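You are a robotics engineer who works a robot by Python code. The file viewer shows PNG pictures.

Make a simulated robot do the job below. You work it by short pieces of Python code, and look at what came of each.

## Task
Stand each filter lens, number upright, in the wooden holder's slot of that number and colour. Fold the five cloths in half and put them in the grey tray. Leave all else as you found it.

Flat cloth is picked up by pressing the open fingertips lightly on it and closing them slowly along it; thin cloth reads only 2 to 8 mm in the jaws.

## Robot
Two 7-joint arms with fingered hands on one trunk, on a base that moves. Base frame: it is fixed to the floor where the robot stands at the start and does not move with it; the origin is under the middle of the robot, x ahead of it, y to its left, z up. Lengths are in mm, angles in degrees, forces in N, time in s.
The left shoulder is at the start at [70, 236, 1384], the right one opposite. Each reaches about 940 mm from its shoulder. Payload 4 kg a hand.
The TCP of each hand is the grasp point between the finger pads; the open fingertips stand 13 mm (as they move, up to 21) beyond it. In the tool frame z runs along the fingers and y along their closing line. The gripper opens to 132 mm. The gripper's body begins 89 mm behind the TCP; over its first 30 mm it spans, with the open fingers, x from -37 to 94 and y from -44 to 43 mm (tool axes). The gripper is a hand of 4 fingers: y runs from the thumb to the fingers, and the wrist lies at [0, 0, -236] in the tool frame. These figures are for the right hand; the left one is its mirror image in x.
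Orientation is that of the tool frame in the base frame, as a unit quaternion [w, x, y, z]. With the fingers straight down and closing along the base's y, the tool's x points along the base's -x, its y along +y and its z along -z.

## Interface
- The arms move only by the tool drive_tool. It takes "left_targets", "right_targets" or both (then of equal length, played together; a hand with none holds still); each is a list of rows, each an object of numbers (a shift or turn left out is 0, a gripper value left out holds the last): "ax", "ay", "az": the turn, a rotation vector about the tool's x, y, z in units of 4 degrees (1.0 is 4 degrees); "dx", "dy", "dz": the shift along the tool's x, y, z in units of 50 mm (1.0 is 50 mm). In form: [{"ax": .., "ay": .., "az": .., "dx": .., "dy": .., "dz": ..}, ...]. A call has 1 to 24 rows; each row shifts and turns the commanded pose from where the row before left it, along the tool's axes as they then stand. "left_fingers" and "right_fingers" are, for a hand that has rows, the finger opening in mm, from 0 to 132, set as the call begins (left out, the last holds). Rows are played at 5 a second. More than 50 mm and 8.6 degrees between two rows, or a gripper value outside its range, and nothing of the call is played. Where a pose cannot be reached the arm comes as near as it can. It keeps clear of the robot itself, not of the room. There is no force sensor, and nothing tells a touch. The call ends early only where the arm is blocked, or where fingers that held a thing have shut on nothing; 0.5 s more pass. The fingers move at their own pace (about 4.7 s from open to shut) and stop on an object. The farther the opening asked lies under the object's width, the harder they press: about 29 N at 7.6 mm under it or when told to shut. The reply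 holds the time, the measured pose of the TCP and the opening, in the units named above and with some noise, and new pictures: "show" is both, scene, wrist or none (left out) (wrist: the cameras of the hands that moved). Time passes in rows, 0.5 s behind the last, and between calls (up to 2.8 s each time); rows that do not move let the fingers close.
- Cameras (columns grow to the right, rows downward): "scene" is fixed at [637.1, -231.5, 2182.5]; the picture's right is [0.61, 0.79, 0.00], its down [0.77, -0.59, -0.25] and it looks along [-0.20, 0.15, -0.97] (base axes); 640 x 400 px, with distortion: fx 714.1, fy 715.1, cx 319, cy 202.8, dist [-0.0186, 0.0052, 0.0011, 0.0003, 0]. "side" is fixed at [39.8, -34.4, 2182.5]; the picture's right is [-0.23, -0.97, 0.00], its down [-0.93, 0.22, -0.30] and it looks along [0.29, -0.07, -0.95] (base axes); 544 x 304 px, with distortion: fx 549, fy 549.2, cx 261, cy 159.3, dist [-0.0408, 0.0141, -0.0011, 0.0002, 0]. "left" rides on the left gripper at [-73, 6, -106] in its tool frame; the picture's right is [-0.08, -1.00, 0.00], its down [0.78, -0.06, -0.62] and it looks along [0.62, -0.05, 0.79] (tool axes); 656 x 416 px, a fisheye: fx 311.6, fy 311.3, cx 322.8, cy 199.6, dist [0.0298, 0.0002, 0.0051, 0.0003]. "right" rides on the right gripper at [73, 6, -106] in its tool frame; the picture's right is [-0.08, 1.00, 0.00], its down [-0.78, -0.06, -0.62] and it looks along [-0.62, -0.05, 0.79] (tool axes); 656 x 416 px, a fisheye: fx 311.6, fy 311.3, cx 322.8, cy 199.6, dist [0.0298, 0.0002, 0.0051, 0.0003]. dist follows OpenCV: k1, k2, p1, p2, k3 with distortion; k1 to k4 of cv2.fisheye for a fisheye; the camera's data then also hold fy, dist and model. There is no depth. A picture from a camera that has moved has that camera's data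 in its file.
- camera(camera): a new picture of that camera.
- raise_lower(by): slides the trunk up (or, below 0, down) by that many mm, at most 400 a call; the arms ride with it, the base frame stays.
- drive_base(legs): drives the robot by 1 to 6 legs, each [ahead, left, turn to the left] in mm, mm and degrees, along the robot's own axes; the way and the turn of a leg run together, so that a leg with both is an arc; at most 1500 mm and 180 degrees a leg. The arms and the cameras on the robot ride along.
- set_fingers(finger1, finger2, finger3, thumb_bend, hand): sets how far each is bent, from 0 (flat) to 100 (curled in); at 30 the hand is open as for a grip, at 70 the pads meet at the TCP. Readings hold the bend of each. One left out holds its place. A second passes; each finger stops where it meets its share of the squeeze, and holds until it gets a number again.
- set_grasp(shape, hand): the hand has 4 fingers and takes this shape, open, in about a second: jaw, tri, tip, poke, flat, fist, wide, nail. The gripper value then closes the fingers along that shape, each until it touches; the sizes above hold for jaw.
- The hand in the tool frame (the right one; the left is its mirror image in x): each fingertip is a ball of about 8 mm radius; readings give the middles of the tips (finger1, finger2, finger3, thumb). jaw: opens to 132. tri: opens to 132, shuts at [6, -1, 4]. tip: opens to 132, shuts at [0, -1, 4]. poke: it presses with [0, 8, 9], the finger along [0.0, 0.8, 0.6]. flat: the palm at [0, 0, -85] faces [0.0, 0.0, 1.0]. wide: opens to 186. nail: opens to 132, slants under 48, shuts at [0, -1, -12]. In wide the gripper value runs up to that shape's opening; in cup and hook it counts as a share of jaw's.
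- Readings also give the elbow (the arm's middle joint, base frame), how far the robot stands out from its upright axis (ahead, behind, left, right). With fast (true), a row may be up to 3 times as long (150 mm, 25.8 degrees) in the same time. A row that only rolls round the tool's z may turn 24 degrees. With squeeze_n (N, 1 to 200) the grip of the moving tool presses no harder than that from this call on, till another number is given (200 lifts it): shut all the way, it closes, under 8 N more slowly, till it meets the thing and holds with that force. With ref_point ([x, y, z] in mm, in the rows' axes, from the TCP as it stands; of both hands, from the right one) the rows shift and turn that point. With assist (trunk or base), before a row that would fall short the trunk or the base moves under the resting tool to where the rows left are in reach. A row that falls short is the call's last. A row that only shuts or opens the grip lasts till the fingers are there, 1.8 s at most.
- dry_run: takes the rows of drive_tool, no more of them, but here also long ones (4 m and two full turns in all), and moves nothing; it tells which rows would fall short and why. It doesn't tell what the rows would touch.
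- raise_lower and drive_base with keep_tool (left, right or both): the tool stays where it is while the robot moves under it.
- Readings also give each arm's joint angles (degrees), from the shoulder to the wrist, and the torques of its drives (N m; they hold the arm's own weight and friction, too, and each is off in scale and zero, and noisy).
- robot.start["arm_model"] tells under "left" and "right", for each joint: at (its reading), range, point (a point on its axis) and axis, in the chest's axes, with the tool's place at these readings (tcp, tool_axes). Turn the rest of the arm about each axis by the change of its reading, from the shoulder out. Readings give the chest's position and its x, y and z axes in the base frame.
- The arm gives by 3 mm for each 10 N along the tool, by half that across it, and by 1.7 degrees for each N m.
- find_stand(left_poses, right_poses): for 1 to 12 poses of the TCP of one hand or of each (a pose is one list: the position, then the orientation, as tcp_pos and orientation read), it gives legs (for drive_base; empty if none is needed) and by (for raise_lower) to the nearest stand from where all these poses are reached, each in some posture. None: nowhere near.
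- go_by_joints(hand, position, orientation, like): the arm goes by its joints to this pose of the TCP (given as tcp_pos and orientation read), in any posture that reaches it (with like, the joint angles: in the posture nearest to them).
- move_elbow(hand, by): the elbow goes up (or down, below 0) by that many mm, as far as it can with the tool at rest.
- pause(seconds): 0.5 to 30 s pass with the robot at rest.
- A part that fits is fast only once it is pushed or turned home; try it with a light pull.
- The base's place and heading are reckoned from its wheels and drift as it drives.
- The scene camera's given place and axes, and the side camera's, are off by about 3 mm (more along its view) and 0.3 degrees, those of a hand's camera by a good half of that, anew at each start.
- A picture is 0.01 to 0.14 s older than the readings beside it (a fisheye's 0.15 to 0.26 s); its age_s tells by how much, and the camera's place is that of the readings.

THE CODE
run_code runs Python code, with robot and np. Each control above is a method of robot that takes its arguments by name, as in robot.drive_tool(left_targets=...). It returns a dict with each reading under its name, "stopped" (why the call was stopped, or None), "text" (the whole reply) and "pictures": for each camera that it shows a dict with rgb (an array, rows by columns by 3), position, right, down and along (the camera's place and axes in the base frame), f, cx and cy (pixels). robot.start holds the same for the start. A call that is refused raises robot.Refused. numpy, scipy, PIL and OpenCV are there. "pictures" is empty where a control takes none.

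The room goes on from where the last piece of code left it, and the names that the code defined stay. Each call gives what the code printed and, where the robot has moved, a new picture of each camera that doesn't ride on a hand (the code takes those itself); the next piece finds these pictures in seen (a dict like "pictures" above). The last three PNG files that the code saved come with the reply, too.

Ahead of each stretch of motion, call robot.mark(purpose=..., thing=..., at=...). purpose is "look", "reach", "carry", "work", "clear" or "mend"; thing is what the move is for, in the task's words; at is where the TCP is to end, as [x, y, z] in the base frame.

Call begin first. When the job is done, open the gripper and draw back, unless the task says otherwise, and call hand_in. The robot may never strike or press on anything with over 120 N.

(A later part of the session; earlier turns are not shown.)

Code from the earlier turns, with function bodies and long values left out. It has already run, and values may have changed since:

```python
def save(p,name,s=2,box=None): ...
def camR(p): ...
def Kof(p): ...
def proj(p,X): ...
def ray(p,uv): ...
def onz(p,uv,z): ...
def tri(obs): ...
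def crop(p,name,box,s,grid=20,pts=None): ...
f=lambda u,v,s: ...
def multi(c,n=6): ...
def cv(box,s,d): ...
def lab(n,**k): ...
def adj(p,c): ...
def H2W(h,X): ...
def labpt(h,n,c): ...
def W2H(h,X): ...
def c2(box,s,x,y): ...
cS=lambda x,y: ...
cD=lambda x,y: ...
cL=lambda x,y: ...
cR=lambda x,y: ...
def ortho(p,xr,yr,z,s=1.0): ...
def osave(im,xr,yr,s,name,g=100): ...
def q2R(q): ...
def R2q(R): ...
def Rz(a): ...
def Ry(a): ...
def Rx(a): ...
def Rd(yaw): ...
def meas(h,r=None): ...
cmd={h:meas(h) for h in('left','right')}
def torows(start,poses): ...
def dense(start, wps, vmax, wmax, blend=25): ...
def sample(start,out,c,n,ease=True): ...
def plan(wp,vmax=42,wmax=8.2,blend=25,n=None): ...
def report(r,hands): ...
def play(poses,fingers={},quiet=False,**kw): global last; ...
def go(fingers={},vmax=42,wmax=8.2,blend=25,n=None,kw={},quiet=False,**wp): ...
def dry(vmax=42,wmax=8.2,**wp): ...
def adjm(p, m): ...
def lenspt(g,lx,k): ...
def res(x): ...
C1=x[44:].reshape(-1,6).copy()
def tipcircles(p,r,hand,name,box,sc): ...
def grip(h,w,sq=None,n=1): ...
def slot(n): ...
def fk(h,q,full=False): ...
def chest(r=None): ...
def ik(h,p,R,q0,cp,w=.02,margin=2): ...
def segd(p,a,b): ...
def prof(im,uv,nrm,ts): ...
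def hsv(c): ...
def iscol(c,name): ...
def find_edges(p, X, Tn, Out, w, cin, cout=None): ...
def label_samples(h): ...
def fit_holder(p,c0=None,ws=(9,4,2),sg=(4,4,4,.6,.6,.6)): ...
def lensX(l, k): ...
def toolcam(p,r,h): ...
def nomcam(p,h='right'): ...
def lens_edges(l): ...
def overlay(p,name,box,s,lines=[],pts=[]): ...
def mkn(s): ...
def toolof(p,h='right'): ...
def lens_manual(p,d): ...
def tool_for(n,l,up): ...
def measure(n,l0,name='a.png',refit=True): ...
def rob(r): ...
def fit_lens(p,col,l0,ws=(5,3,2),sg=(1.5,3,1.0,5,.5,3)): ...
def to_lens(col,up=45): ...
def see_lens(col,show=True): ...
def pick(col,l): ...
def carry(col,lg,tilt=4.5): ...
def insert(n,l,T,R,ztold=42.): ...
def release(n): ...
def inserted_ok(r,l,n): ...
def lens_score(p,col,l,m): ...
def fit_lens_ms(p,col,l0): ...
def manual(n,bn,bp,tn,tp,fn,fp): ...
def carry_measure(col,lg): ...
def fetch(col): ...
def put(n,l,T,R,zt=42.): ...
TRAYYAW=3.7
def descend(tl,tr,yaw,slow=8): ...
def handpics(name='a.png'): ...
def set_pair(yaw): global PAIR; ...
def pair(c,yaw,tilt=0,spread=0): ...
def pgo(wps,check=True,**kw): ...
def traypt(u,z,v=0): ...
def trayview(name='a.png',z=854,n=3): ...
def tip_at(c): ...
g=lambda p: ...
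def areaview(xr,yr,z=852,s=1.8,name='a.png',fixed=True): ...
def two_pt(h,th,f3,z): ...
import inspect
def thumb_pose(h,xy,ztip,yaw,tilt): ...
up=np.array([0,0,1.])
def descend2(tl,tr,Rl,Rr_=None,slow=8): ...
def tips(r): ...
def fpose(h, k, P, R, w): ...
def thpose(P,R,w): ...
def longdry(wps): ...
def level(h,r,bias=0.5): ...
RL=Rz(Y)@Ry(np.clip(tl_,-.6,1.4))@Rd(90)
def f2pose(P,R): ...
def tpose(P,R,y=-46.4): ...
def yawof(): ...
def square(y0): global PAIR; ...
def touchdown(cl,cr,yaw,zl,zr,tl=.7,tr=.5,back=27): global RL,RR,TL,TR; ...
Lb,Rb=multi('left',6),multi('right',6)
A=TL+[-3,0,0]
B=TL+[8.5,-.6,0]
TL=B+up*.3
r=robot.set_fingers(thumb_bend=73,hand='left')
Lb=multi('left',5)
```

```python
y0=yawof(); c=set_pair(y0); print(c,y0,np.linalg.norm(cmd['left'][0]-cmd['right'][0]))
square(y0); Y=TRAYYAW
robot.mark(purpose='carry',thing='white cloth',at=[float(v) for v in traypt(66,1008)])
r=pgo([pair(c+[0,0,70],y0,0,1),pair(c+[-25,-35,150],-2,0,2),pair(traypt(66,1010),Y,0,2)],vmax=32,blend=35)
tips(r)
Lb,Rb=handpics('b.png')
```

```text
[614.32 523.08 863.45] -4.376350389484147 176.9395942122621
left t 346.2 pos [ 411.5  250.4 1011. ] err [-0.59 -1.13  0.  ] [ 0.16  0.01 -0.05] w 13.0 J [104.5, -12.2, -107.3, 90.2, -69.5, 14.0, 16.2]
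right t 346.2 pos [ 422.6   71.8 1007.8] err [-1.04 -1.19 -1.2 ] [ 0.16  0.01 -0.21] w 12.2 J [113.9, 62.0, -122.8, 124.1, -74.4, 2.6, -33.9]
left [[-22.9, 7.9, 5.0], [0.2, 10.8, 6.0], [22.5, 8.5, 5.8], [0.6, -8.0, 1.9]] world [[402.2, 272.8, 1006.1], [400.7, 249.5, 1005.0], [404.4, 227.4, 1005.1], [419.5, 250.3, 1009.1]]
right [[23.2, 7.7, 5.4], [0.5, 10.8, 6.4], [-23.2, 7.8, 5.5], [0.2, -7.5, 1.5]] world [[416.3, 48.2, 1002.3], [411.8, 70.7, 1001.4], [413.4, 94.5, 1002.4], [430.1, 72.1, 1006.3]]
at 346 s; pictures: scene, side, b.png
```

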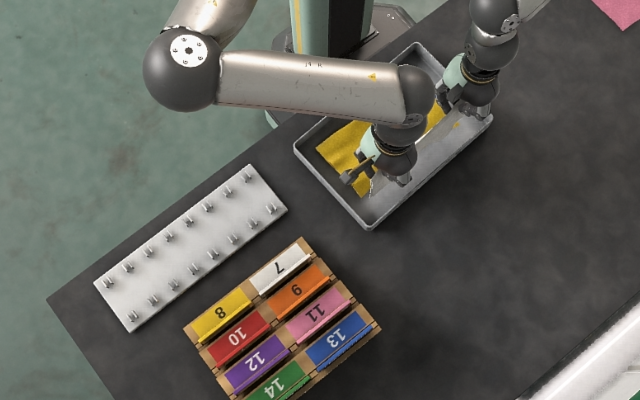

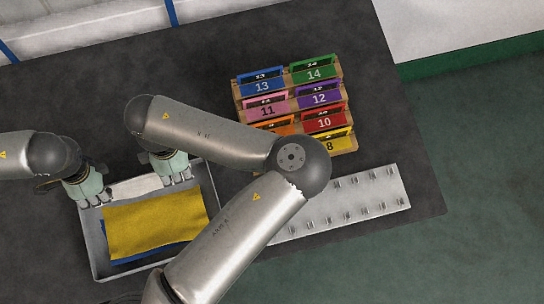

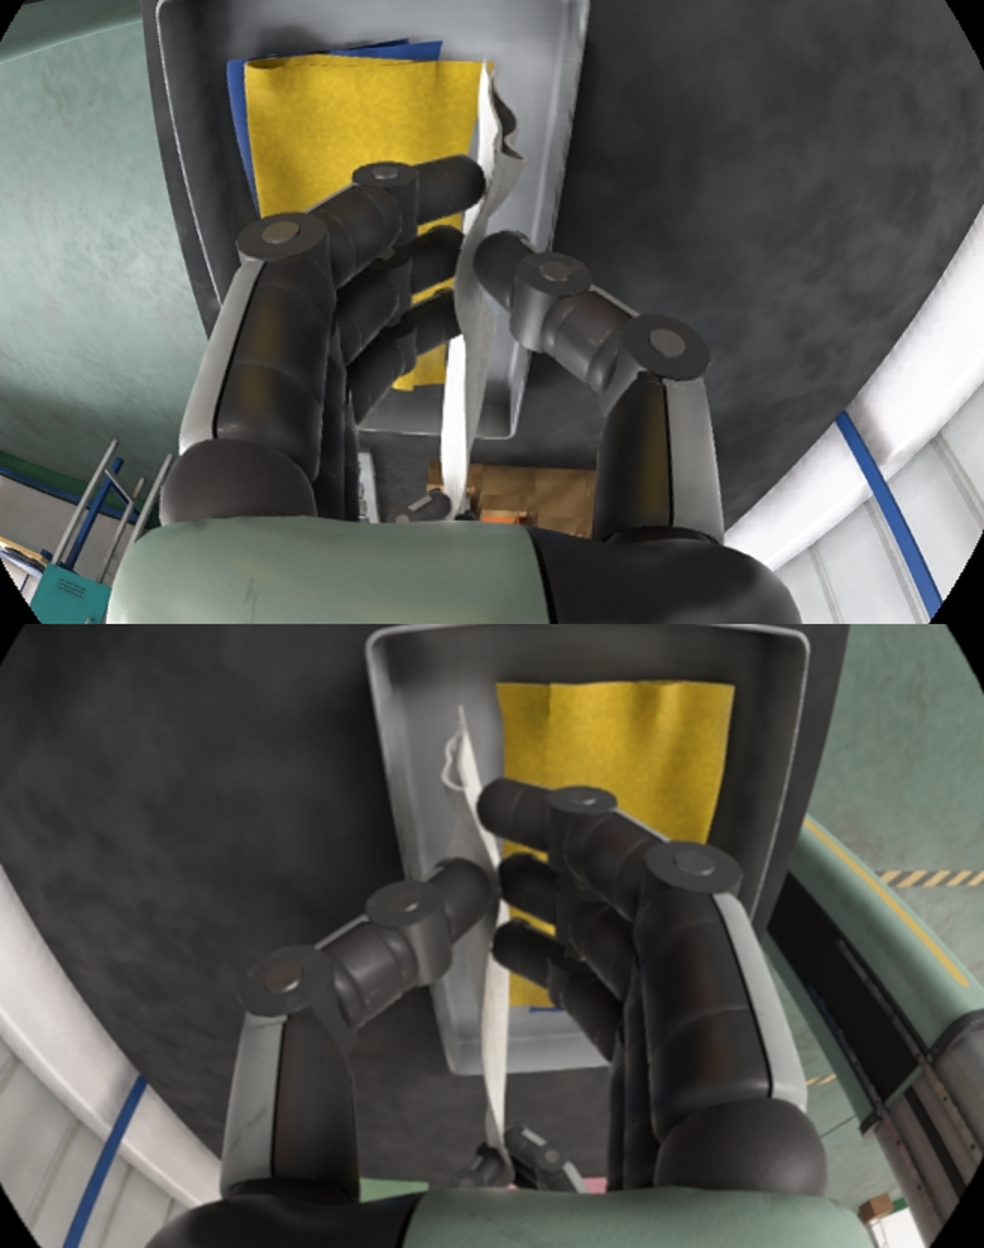

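```python
robot.mark(purpose='carry',thing='white cloth',at=[float(v) for v in traypt(-50,893)])
r=pgo([pair(traypt(66,974),Y,0,2),pair(traypt(24,947),Y,-4,2),pair(traypt(-18,914),Y,-7,2),pair(traypt(-50,893),Y,-5,2)],vmax=16,blend=15)
tips(r)
trayview('a.png',862); Lb,Rb=handpics('b.png')
```

```text
left t 349.5 pos [295.4 242.9 894.1] err [-0.93 -1.14  0.1 ] [ 0.17 -0.18  0.04] w 13.0 J [89.5, -21.5, -113.9, 99.0, -69.5, -8.5, 33.6]
right t 349.5 pos [306.2  64.7 890.9] err [-1.68 -0.8  -1.1 ] [ 0.09 -0.43  0.03] w 12.2 J [88.7, 76.9, -122.8, 137.0, -61.5, -28.6, -40.5]
left [[-22.9, 7.9, 5.0], [0.2, 10.8, 6.0], [22.5, 8.5, 5.8], [0.6, -8.0, 1.9]] world [[286.5, 265.3, 888.5], [285.2, 242.1, 887.1], [288.9, 219.9, 887.5], [303.6, 242.8, 892.9]]
right [[23.2, 7.7, 5.4], [0.5, 10.8, 6.4], [-23.2, 7.8, 5.5], [0.2, -7.5, 1.5]] world [[300.6, 41.1, 884.8], [296.1, 63.5, 883.5], [297.5, 87.4, 884.7], [313.8, 65.0, 890.1]]
at 350 s; pictures: scene, side, a.png, b.png
```

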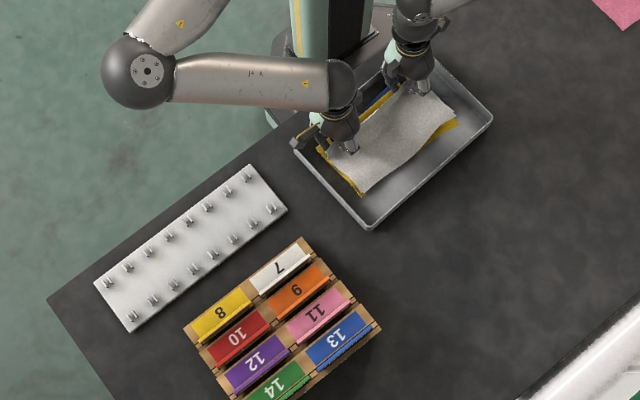

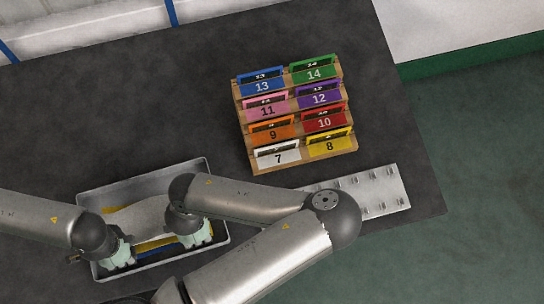

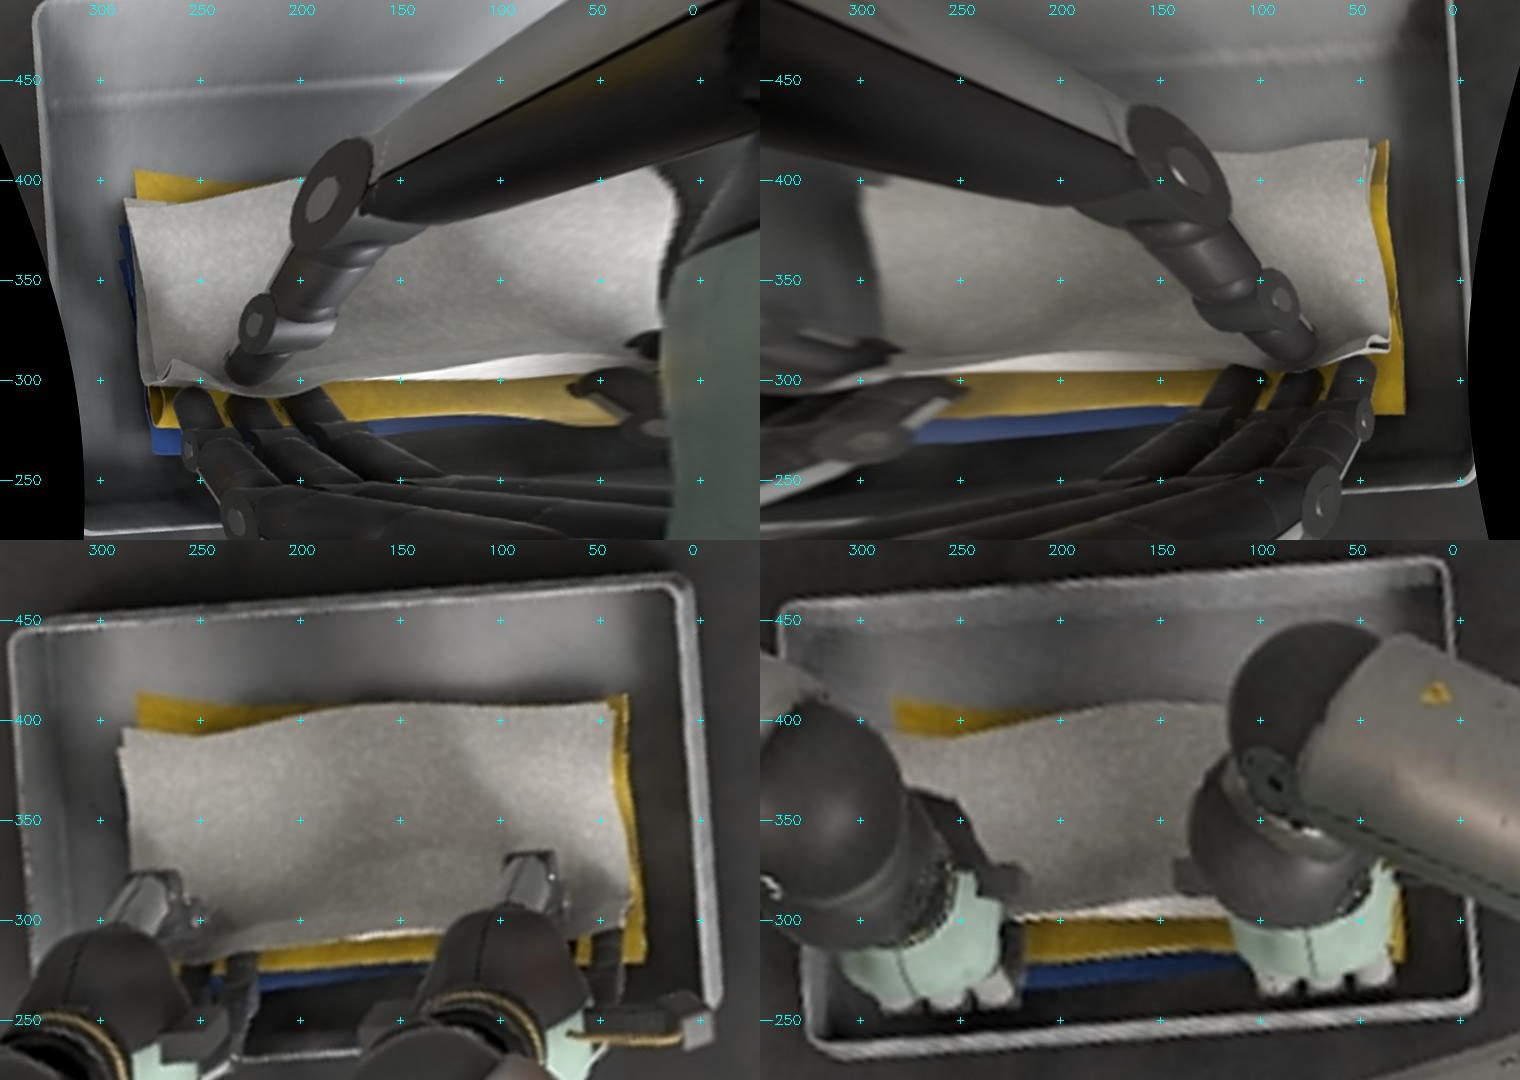

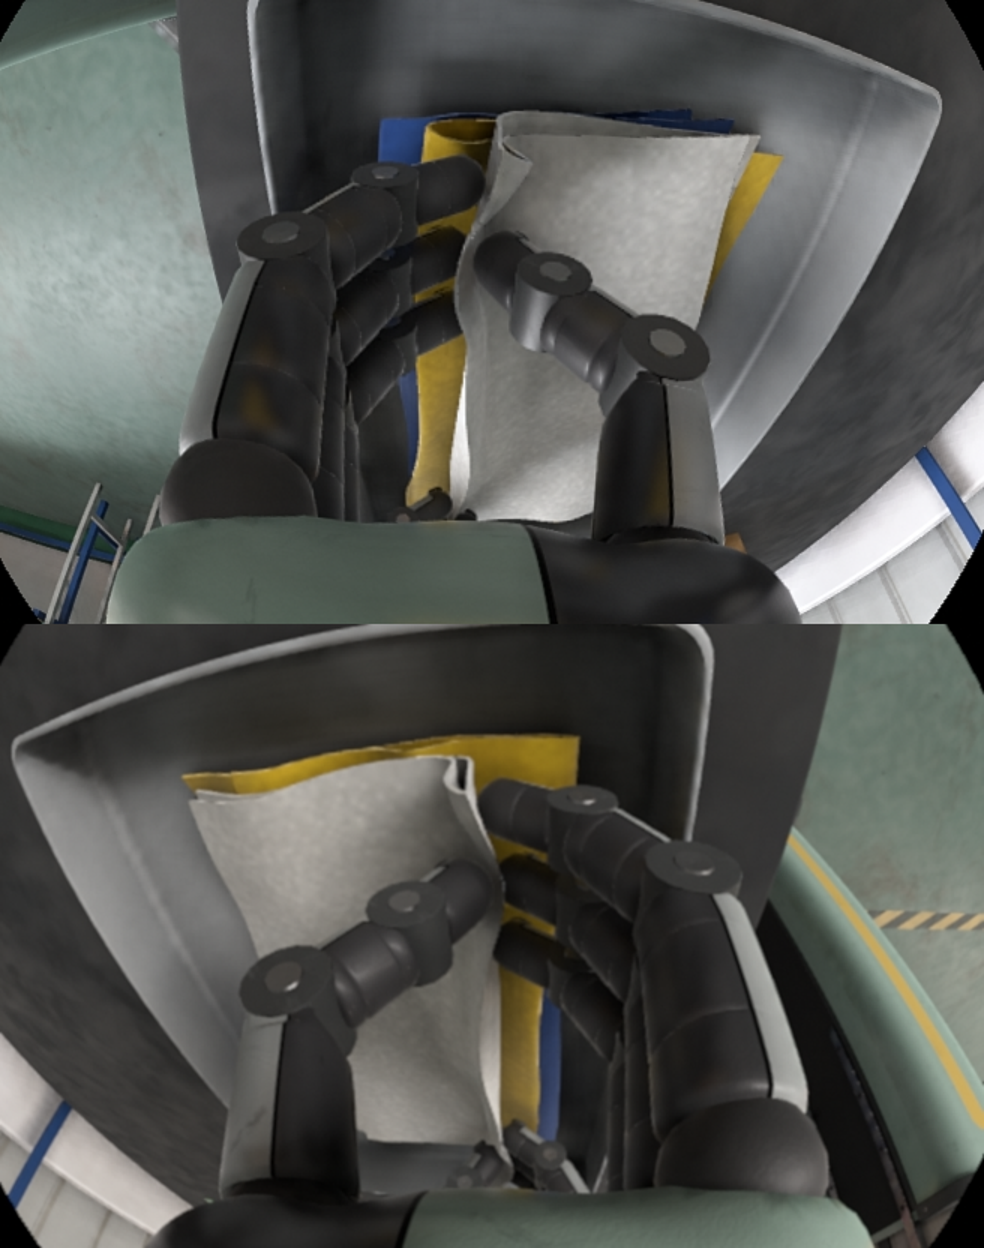

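```python
Lb,Rb=multi('left',6),multi('right',6)
crop(Lb,'a.png',(310,50,540,200),5); crop(Rb,'b.png',(110,60,340,200),5)
Sa=adj(multi('scene',6),C1[0]); c_=proj(Sa,np.array([[380,165,865.]]))[0]; crop(Sa,'c.png',(int(c_[0])-80,int(c_[1])-70,int(c_[0])+80,int(c_[1])+70),7)
```

```text
at 350 s; pictures: a.png, b.png, c.png
```

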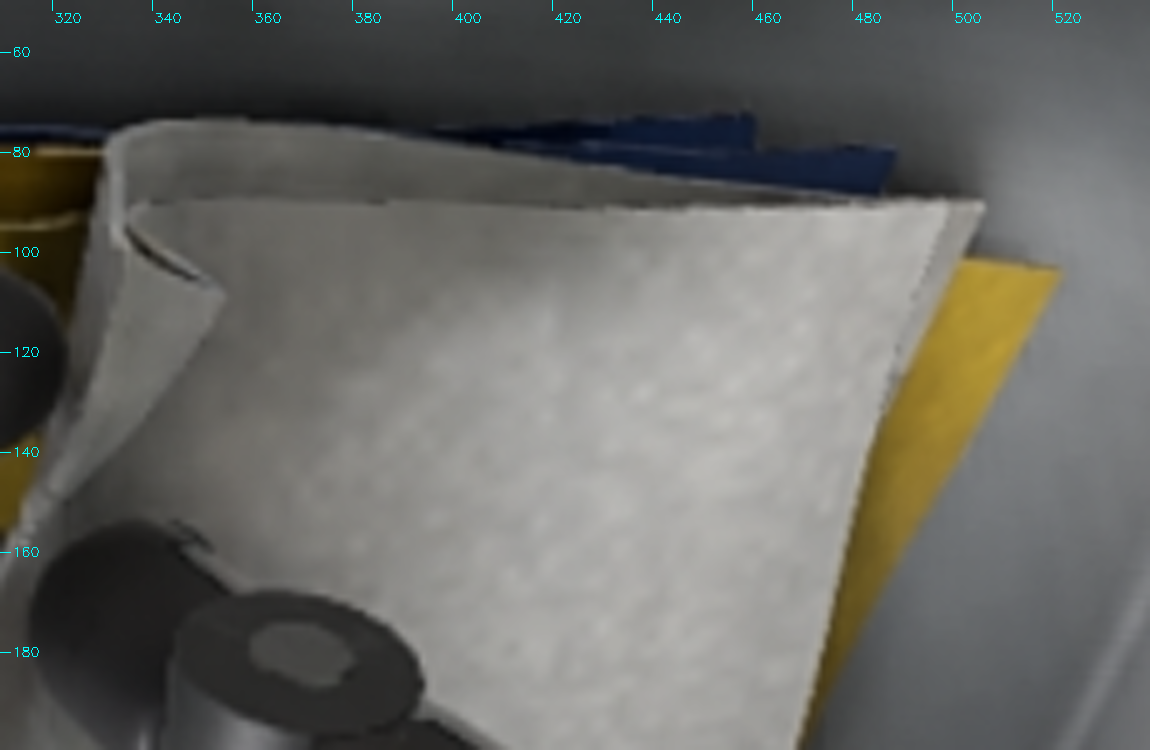

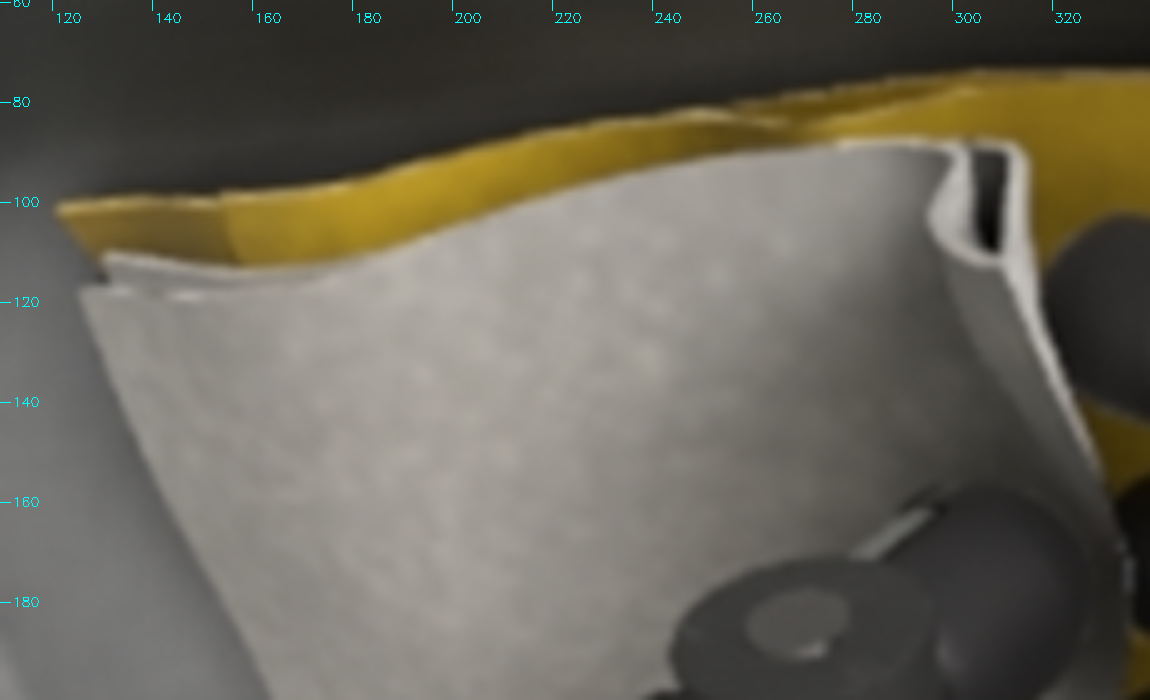

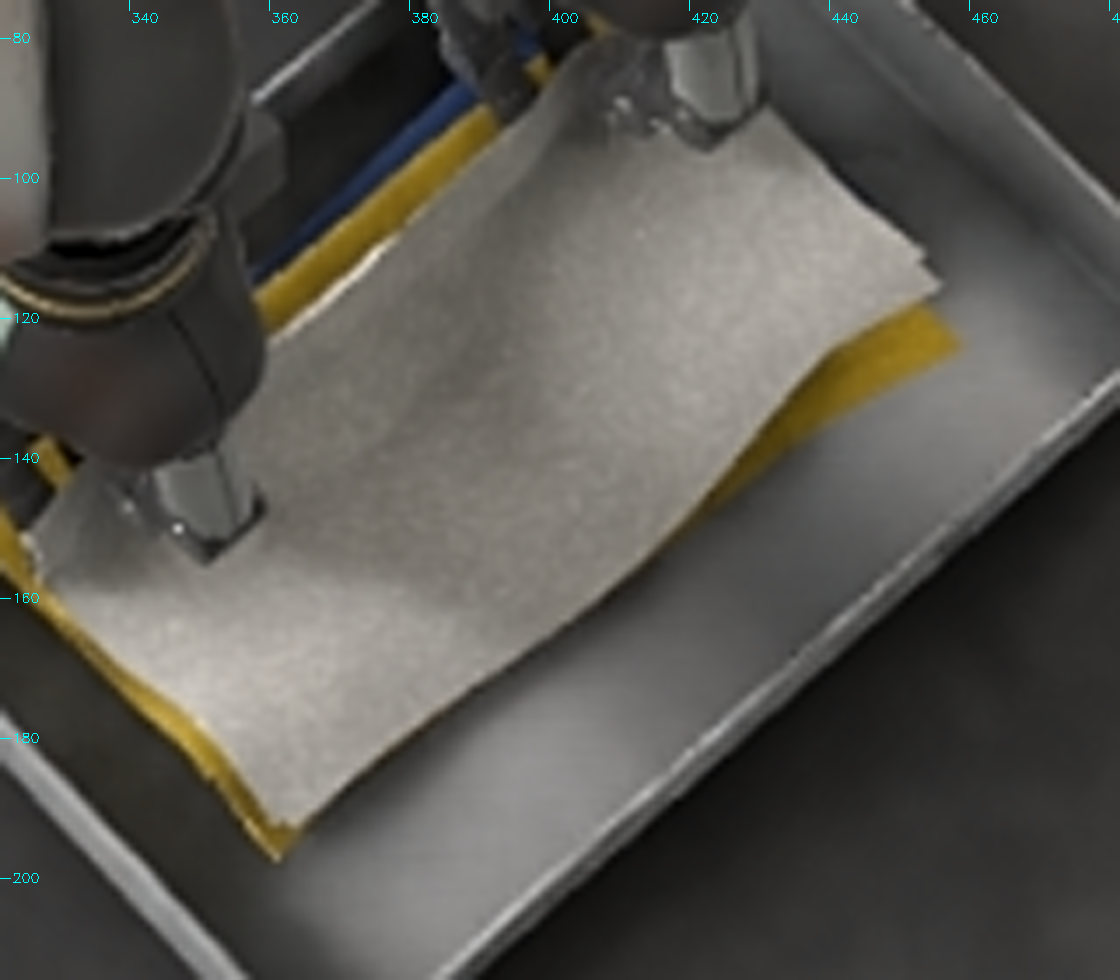

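```python
robot.mark(purpose='clear',thing='white cloth',at=[float(v) for v in traypt(-10,955)])
for h in('left','right'): r=robot.set_fingers(thumb_bend=40,hand=h); last=r; print(r[h+'_bend'])
r=pgo([pair(traypt(-60,906),Y,-3,2),pair(traypt(-60,926),Y,0,2),pair(traypt(-15,955),Y,0,2)],vmax=22,blend=12)
tips(r)
trayview('a.png',864); Lb,Rb=handpics('b.png')
osave(ortho(Rb,(100,950),(300,1500),850,.8),(100,950),(300,1500),.8,'c.png',100)
```

```text
[70.0, 70.0, 70.0, 48.0]
[70.0, 69.0, 70.0, 45.0]
left t 353.8 pos [330.1 245.2 956.1] err [-1.16 -1.1   0.1 ] [-0.08 -0.08  0.03] w 55.8 J [95.0, -14.9, -106.2, 98.5, -71.9, 2.0, 26.5]
right t 353.8 pos [341.8  67.6 953.6] err [-1.   -0.16 -0.4 ] [0.16 0.01 0.03] w 55.4 J [97.6, 72.2, -114.7, 135.1, -75.8, -10.7, -32.4]
left [[-22.9, 7.9, 5.0], [0.2, 8.6, 6.0], [22.5, 8.5, 5.8], [-0.5, -58.6, 4.1]] world [[320.7, 267.5, 951.1], [321.5, 244.4, 950.1], [323.1, 222.2, 950.3], [388.5, 249.5, 952.1]]
right [[23.2, 7.7, 5.4], [0.5, 9.0, 6.5], [-23.2, 7.8, 5.5], [-0.4, -58.8, 4.0]] world [[335.6, 44.0, 948.1], [332.9, 66.5, 947.1], [332.5, 90.3, 948.2], [400.4, 71.8, 949.6]]
at 354 s; pictures: scene, side, a.png, b.png, c.png
```

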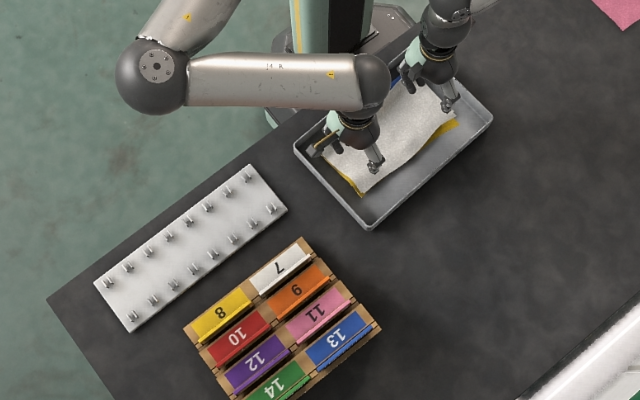

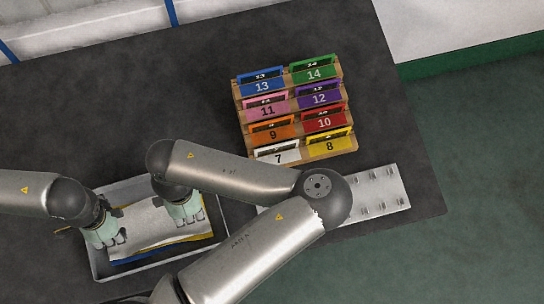

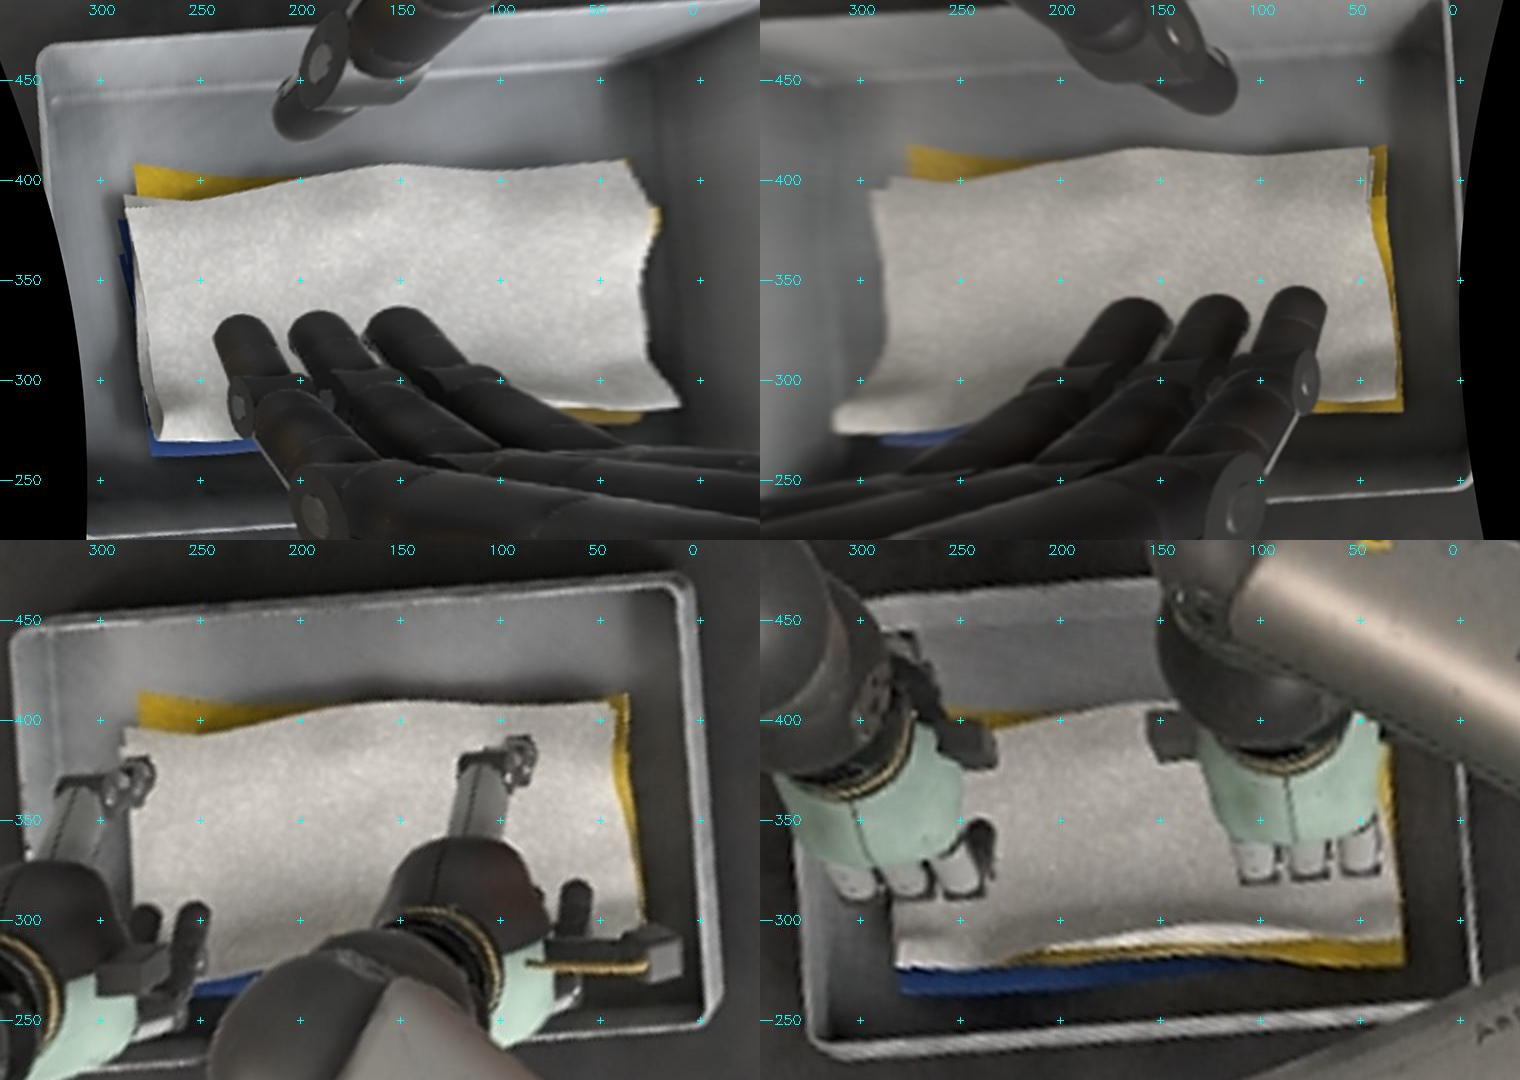

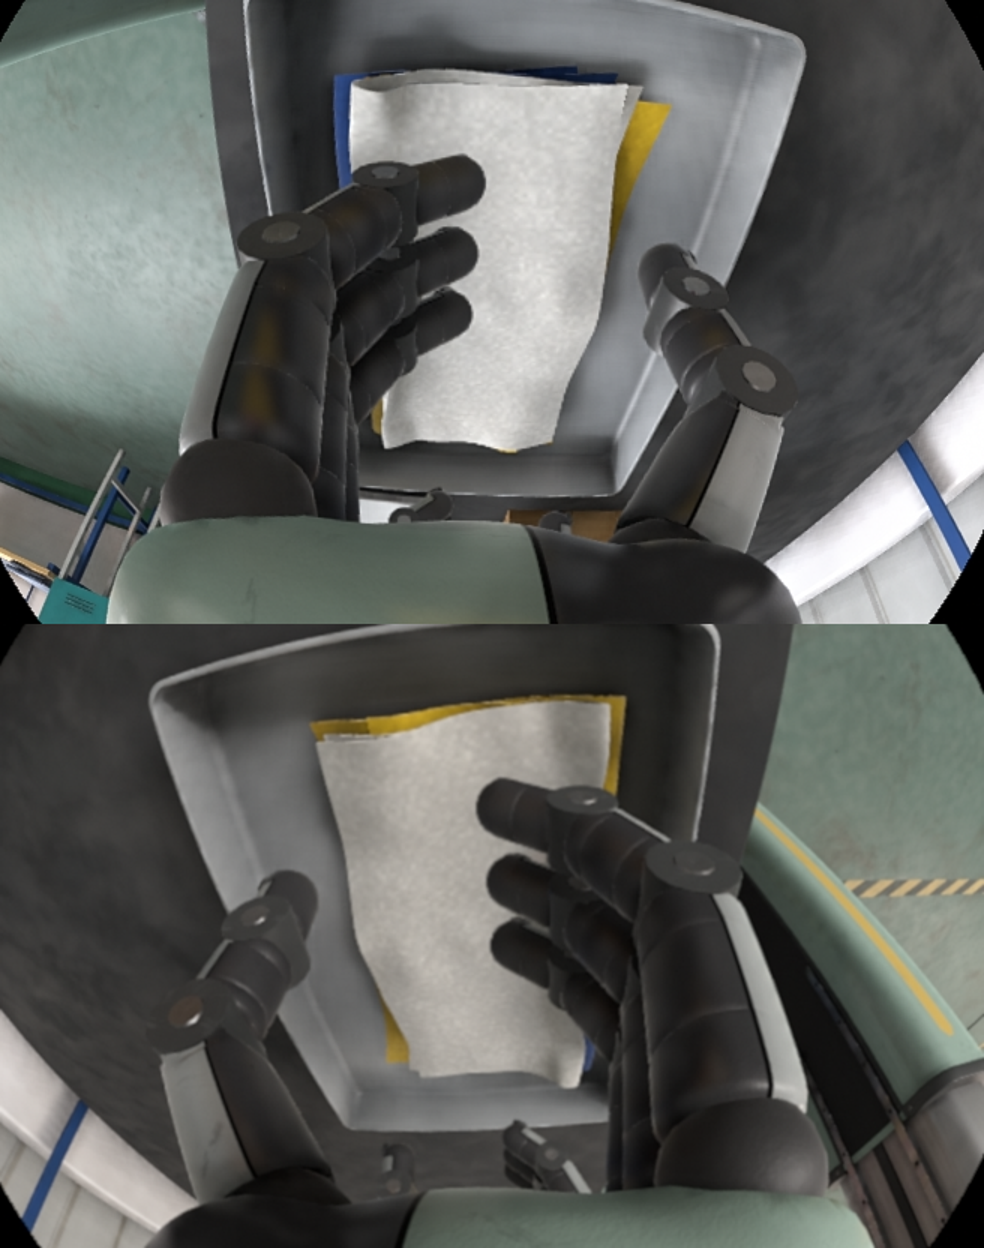

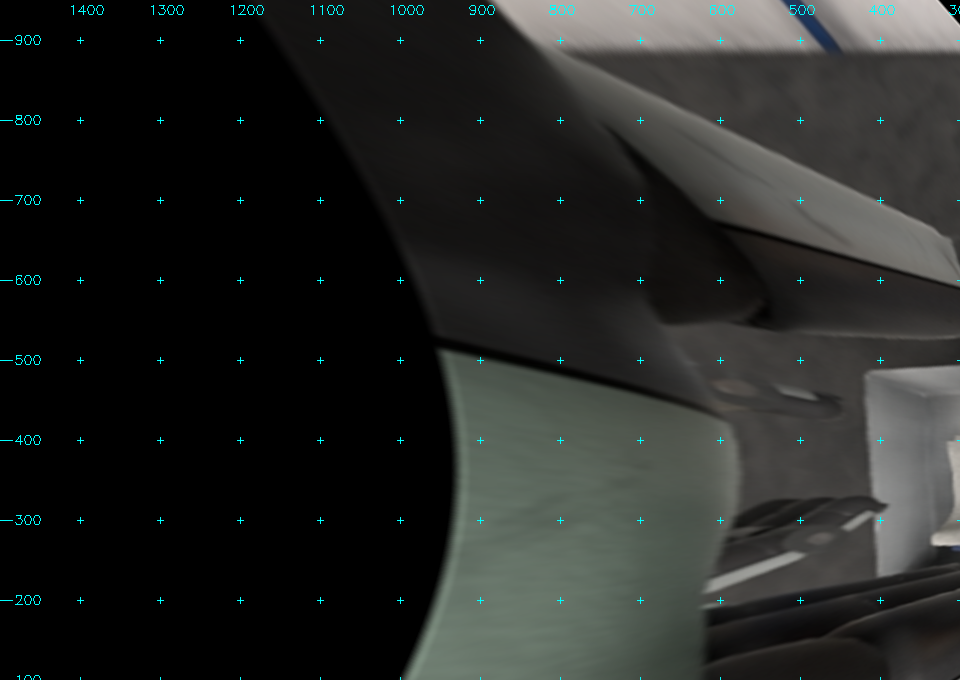

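```python
Sd=adj(multi('side',10),C1[1]); Sa=adj(multi('scene',6),C1[0])
def bright(p,g=2.2):
    q=dict(p); q['rgb']=(255*(p['rgb']/255.)**(1/g)).astype(np.uint8); return q
crop(bright(Sd,1.8),'a.png',(200,170,480,304),4)
crop(bright(Sa,1.5),'b.png',(20,0,440,330),3)
print('table corner',onz(Sa,(47,300),849) if True else 0)
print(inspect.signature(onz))
```

```text
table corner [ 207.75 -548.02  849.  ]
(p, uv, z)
at 354 s; pictures: a.png, b.png
```

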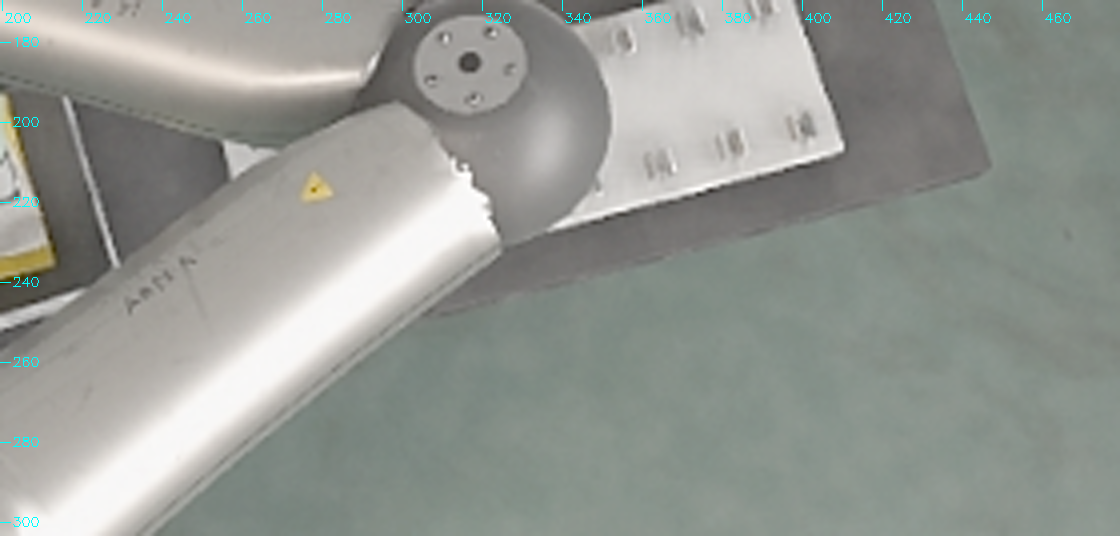

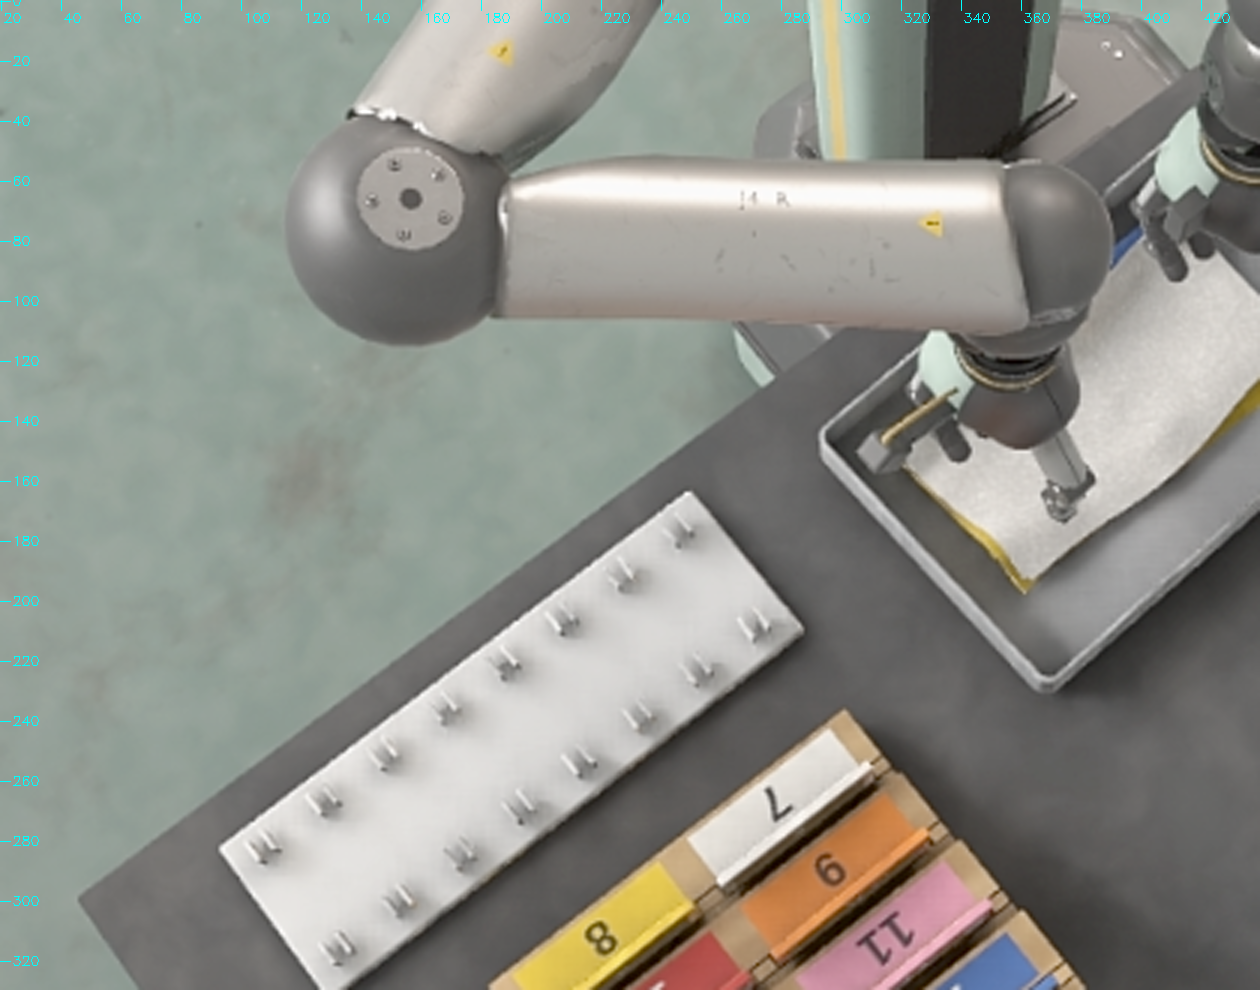

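```python
robot.mark(purpose='reach',thing='pink cloth',at=[315,898,866])
PAIR={'left':(np.array([0,88,0.]),Rd(90)),'right':(np.array([0,-88,0.]),Rd(90))}
r=pgo([pair([345,345,958],2),pair([325,524,942],0)],vmax=45,blend=60)
r=robot.drive_base(legs=[[0,286,0]]); last=r; print(r['stopped'],r['robot x, y, heading'],r['chest position'])
for h in cmd: cmd[h]=meas(h)
tips(r)
ps_=areaview((170,510),(640,980),852,1.8,'a.png',fixed=False); Lb,Rb=handpics('b.png')
```

```text
left t 357.0 pos [324.3 612.5 941.9] err [-0.7  0.5 -0.1] [ 0.    0.16 -0.16] w 55.8 J [101.7, 48.2, -125.0, 139.0, -66.4, -14.1, -5.1]
right t 357.0 pos [324.2 435.9 941.4] err [-0.8 -0.1 -0.6] [-0.  0.  0.] w 55.4 J [93.6, -0.3, -109.2, 115.6, -71.1, -5.1, 24.8]
None [-0.5, 674.0, 0.3] [0.3, 676.2, 1338.9]
left [[-22.9, 7.9, 5.0], [0.2, 8.6, 6.0], [22.5, 8.5, 5.8], [-0.5, -58.6, 4.1]] world [[314.1, 921.1, 936.7], [313.3, 898.0, 935.7], [313.3, 875.7, 935.9], [380.5, 898.5, 937.5]]
right [[23.2, 7.7, 5.4], [0.5, 9.0, 6.5], [-23.2, 7.8, 5.5], [-0.4, -58.8, 4.0]] world [[314.4, 698.7, 936.0], [313.0, 721.4, 934.9], [314.1, 745.1, 935.9], [380.8, 722.5, 937.3]]
at 360 s; pictures: scene, side, a.png, b.png
```

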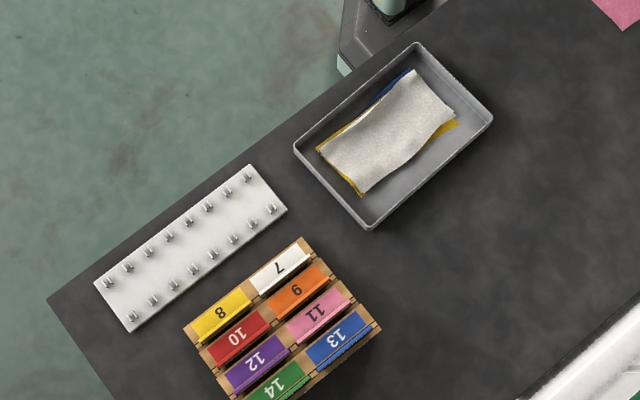

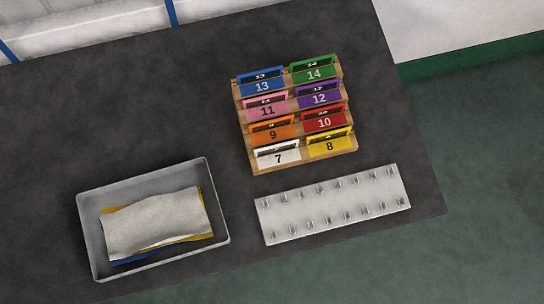

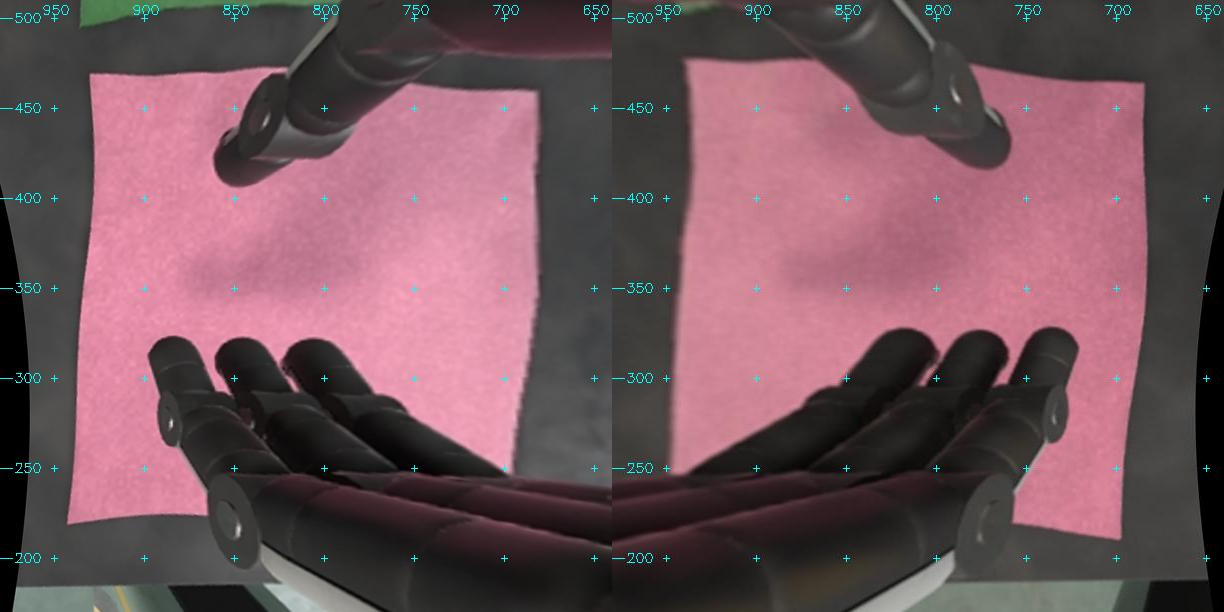

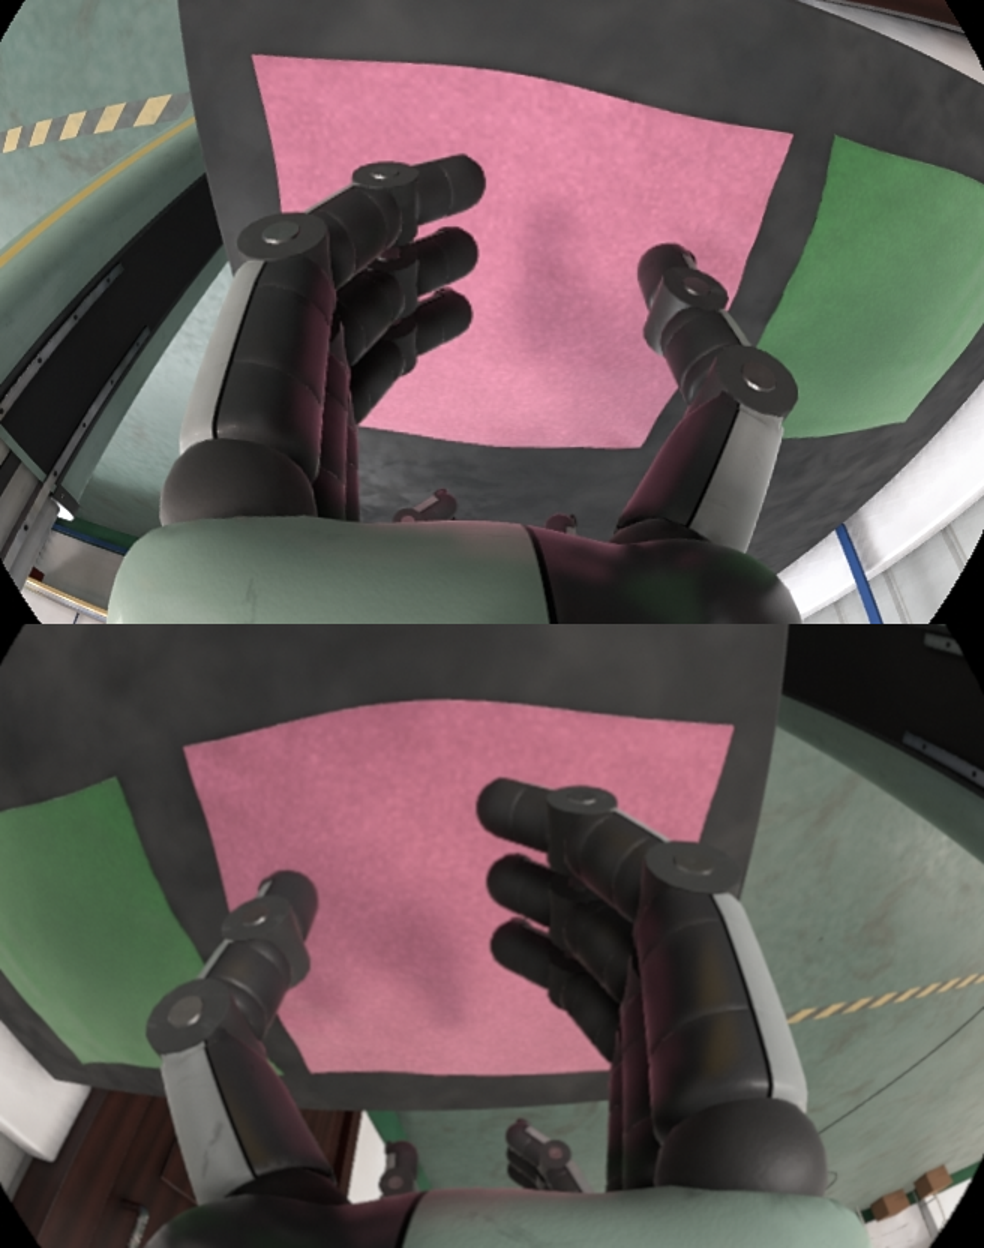

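```python
ps=areaview((180,520),(650,980),852,1.8,'a.png',fixed=True)
handpics('b.png'); tips(last); print(last['left_bend'],last['right_bend'])
```

```text
left [[-22.9, 7.9, 5.0], [0.2, 8.6, 6.0], [22.5, 8.5, 5.8], [-0.5, -58.6, 4.1]] world [[314.1, 921.1, 936.7], [313.3, 898.0, 935.7], [313.3, 875.7, 935.9], [380.5, 898.5, 937.5]]
right [[23.2, 7.7, 5.4], [0.5, 9.0, 6.5], [-23.2, 7.8, 5.5], [-0.4, -58.8, 4.0]] world [[314.4, 698.7, 936.0], [313.0, 721.4, 934.9], [314.1, 745.1, 935.9], [380.8, 722.5, 937.3]]
[70.0, 70.0, 70.0, 44.0] [70.0, 69.0, 70.0, 42.0]
at 360 s; pictures: a.png, b.png
```

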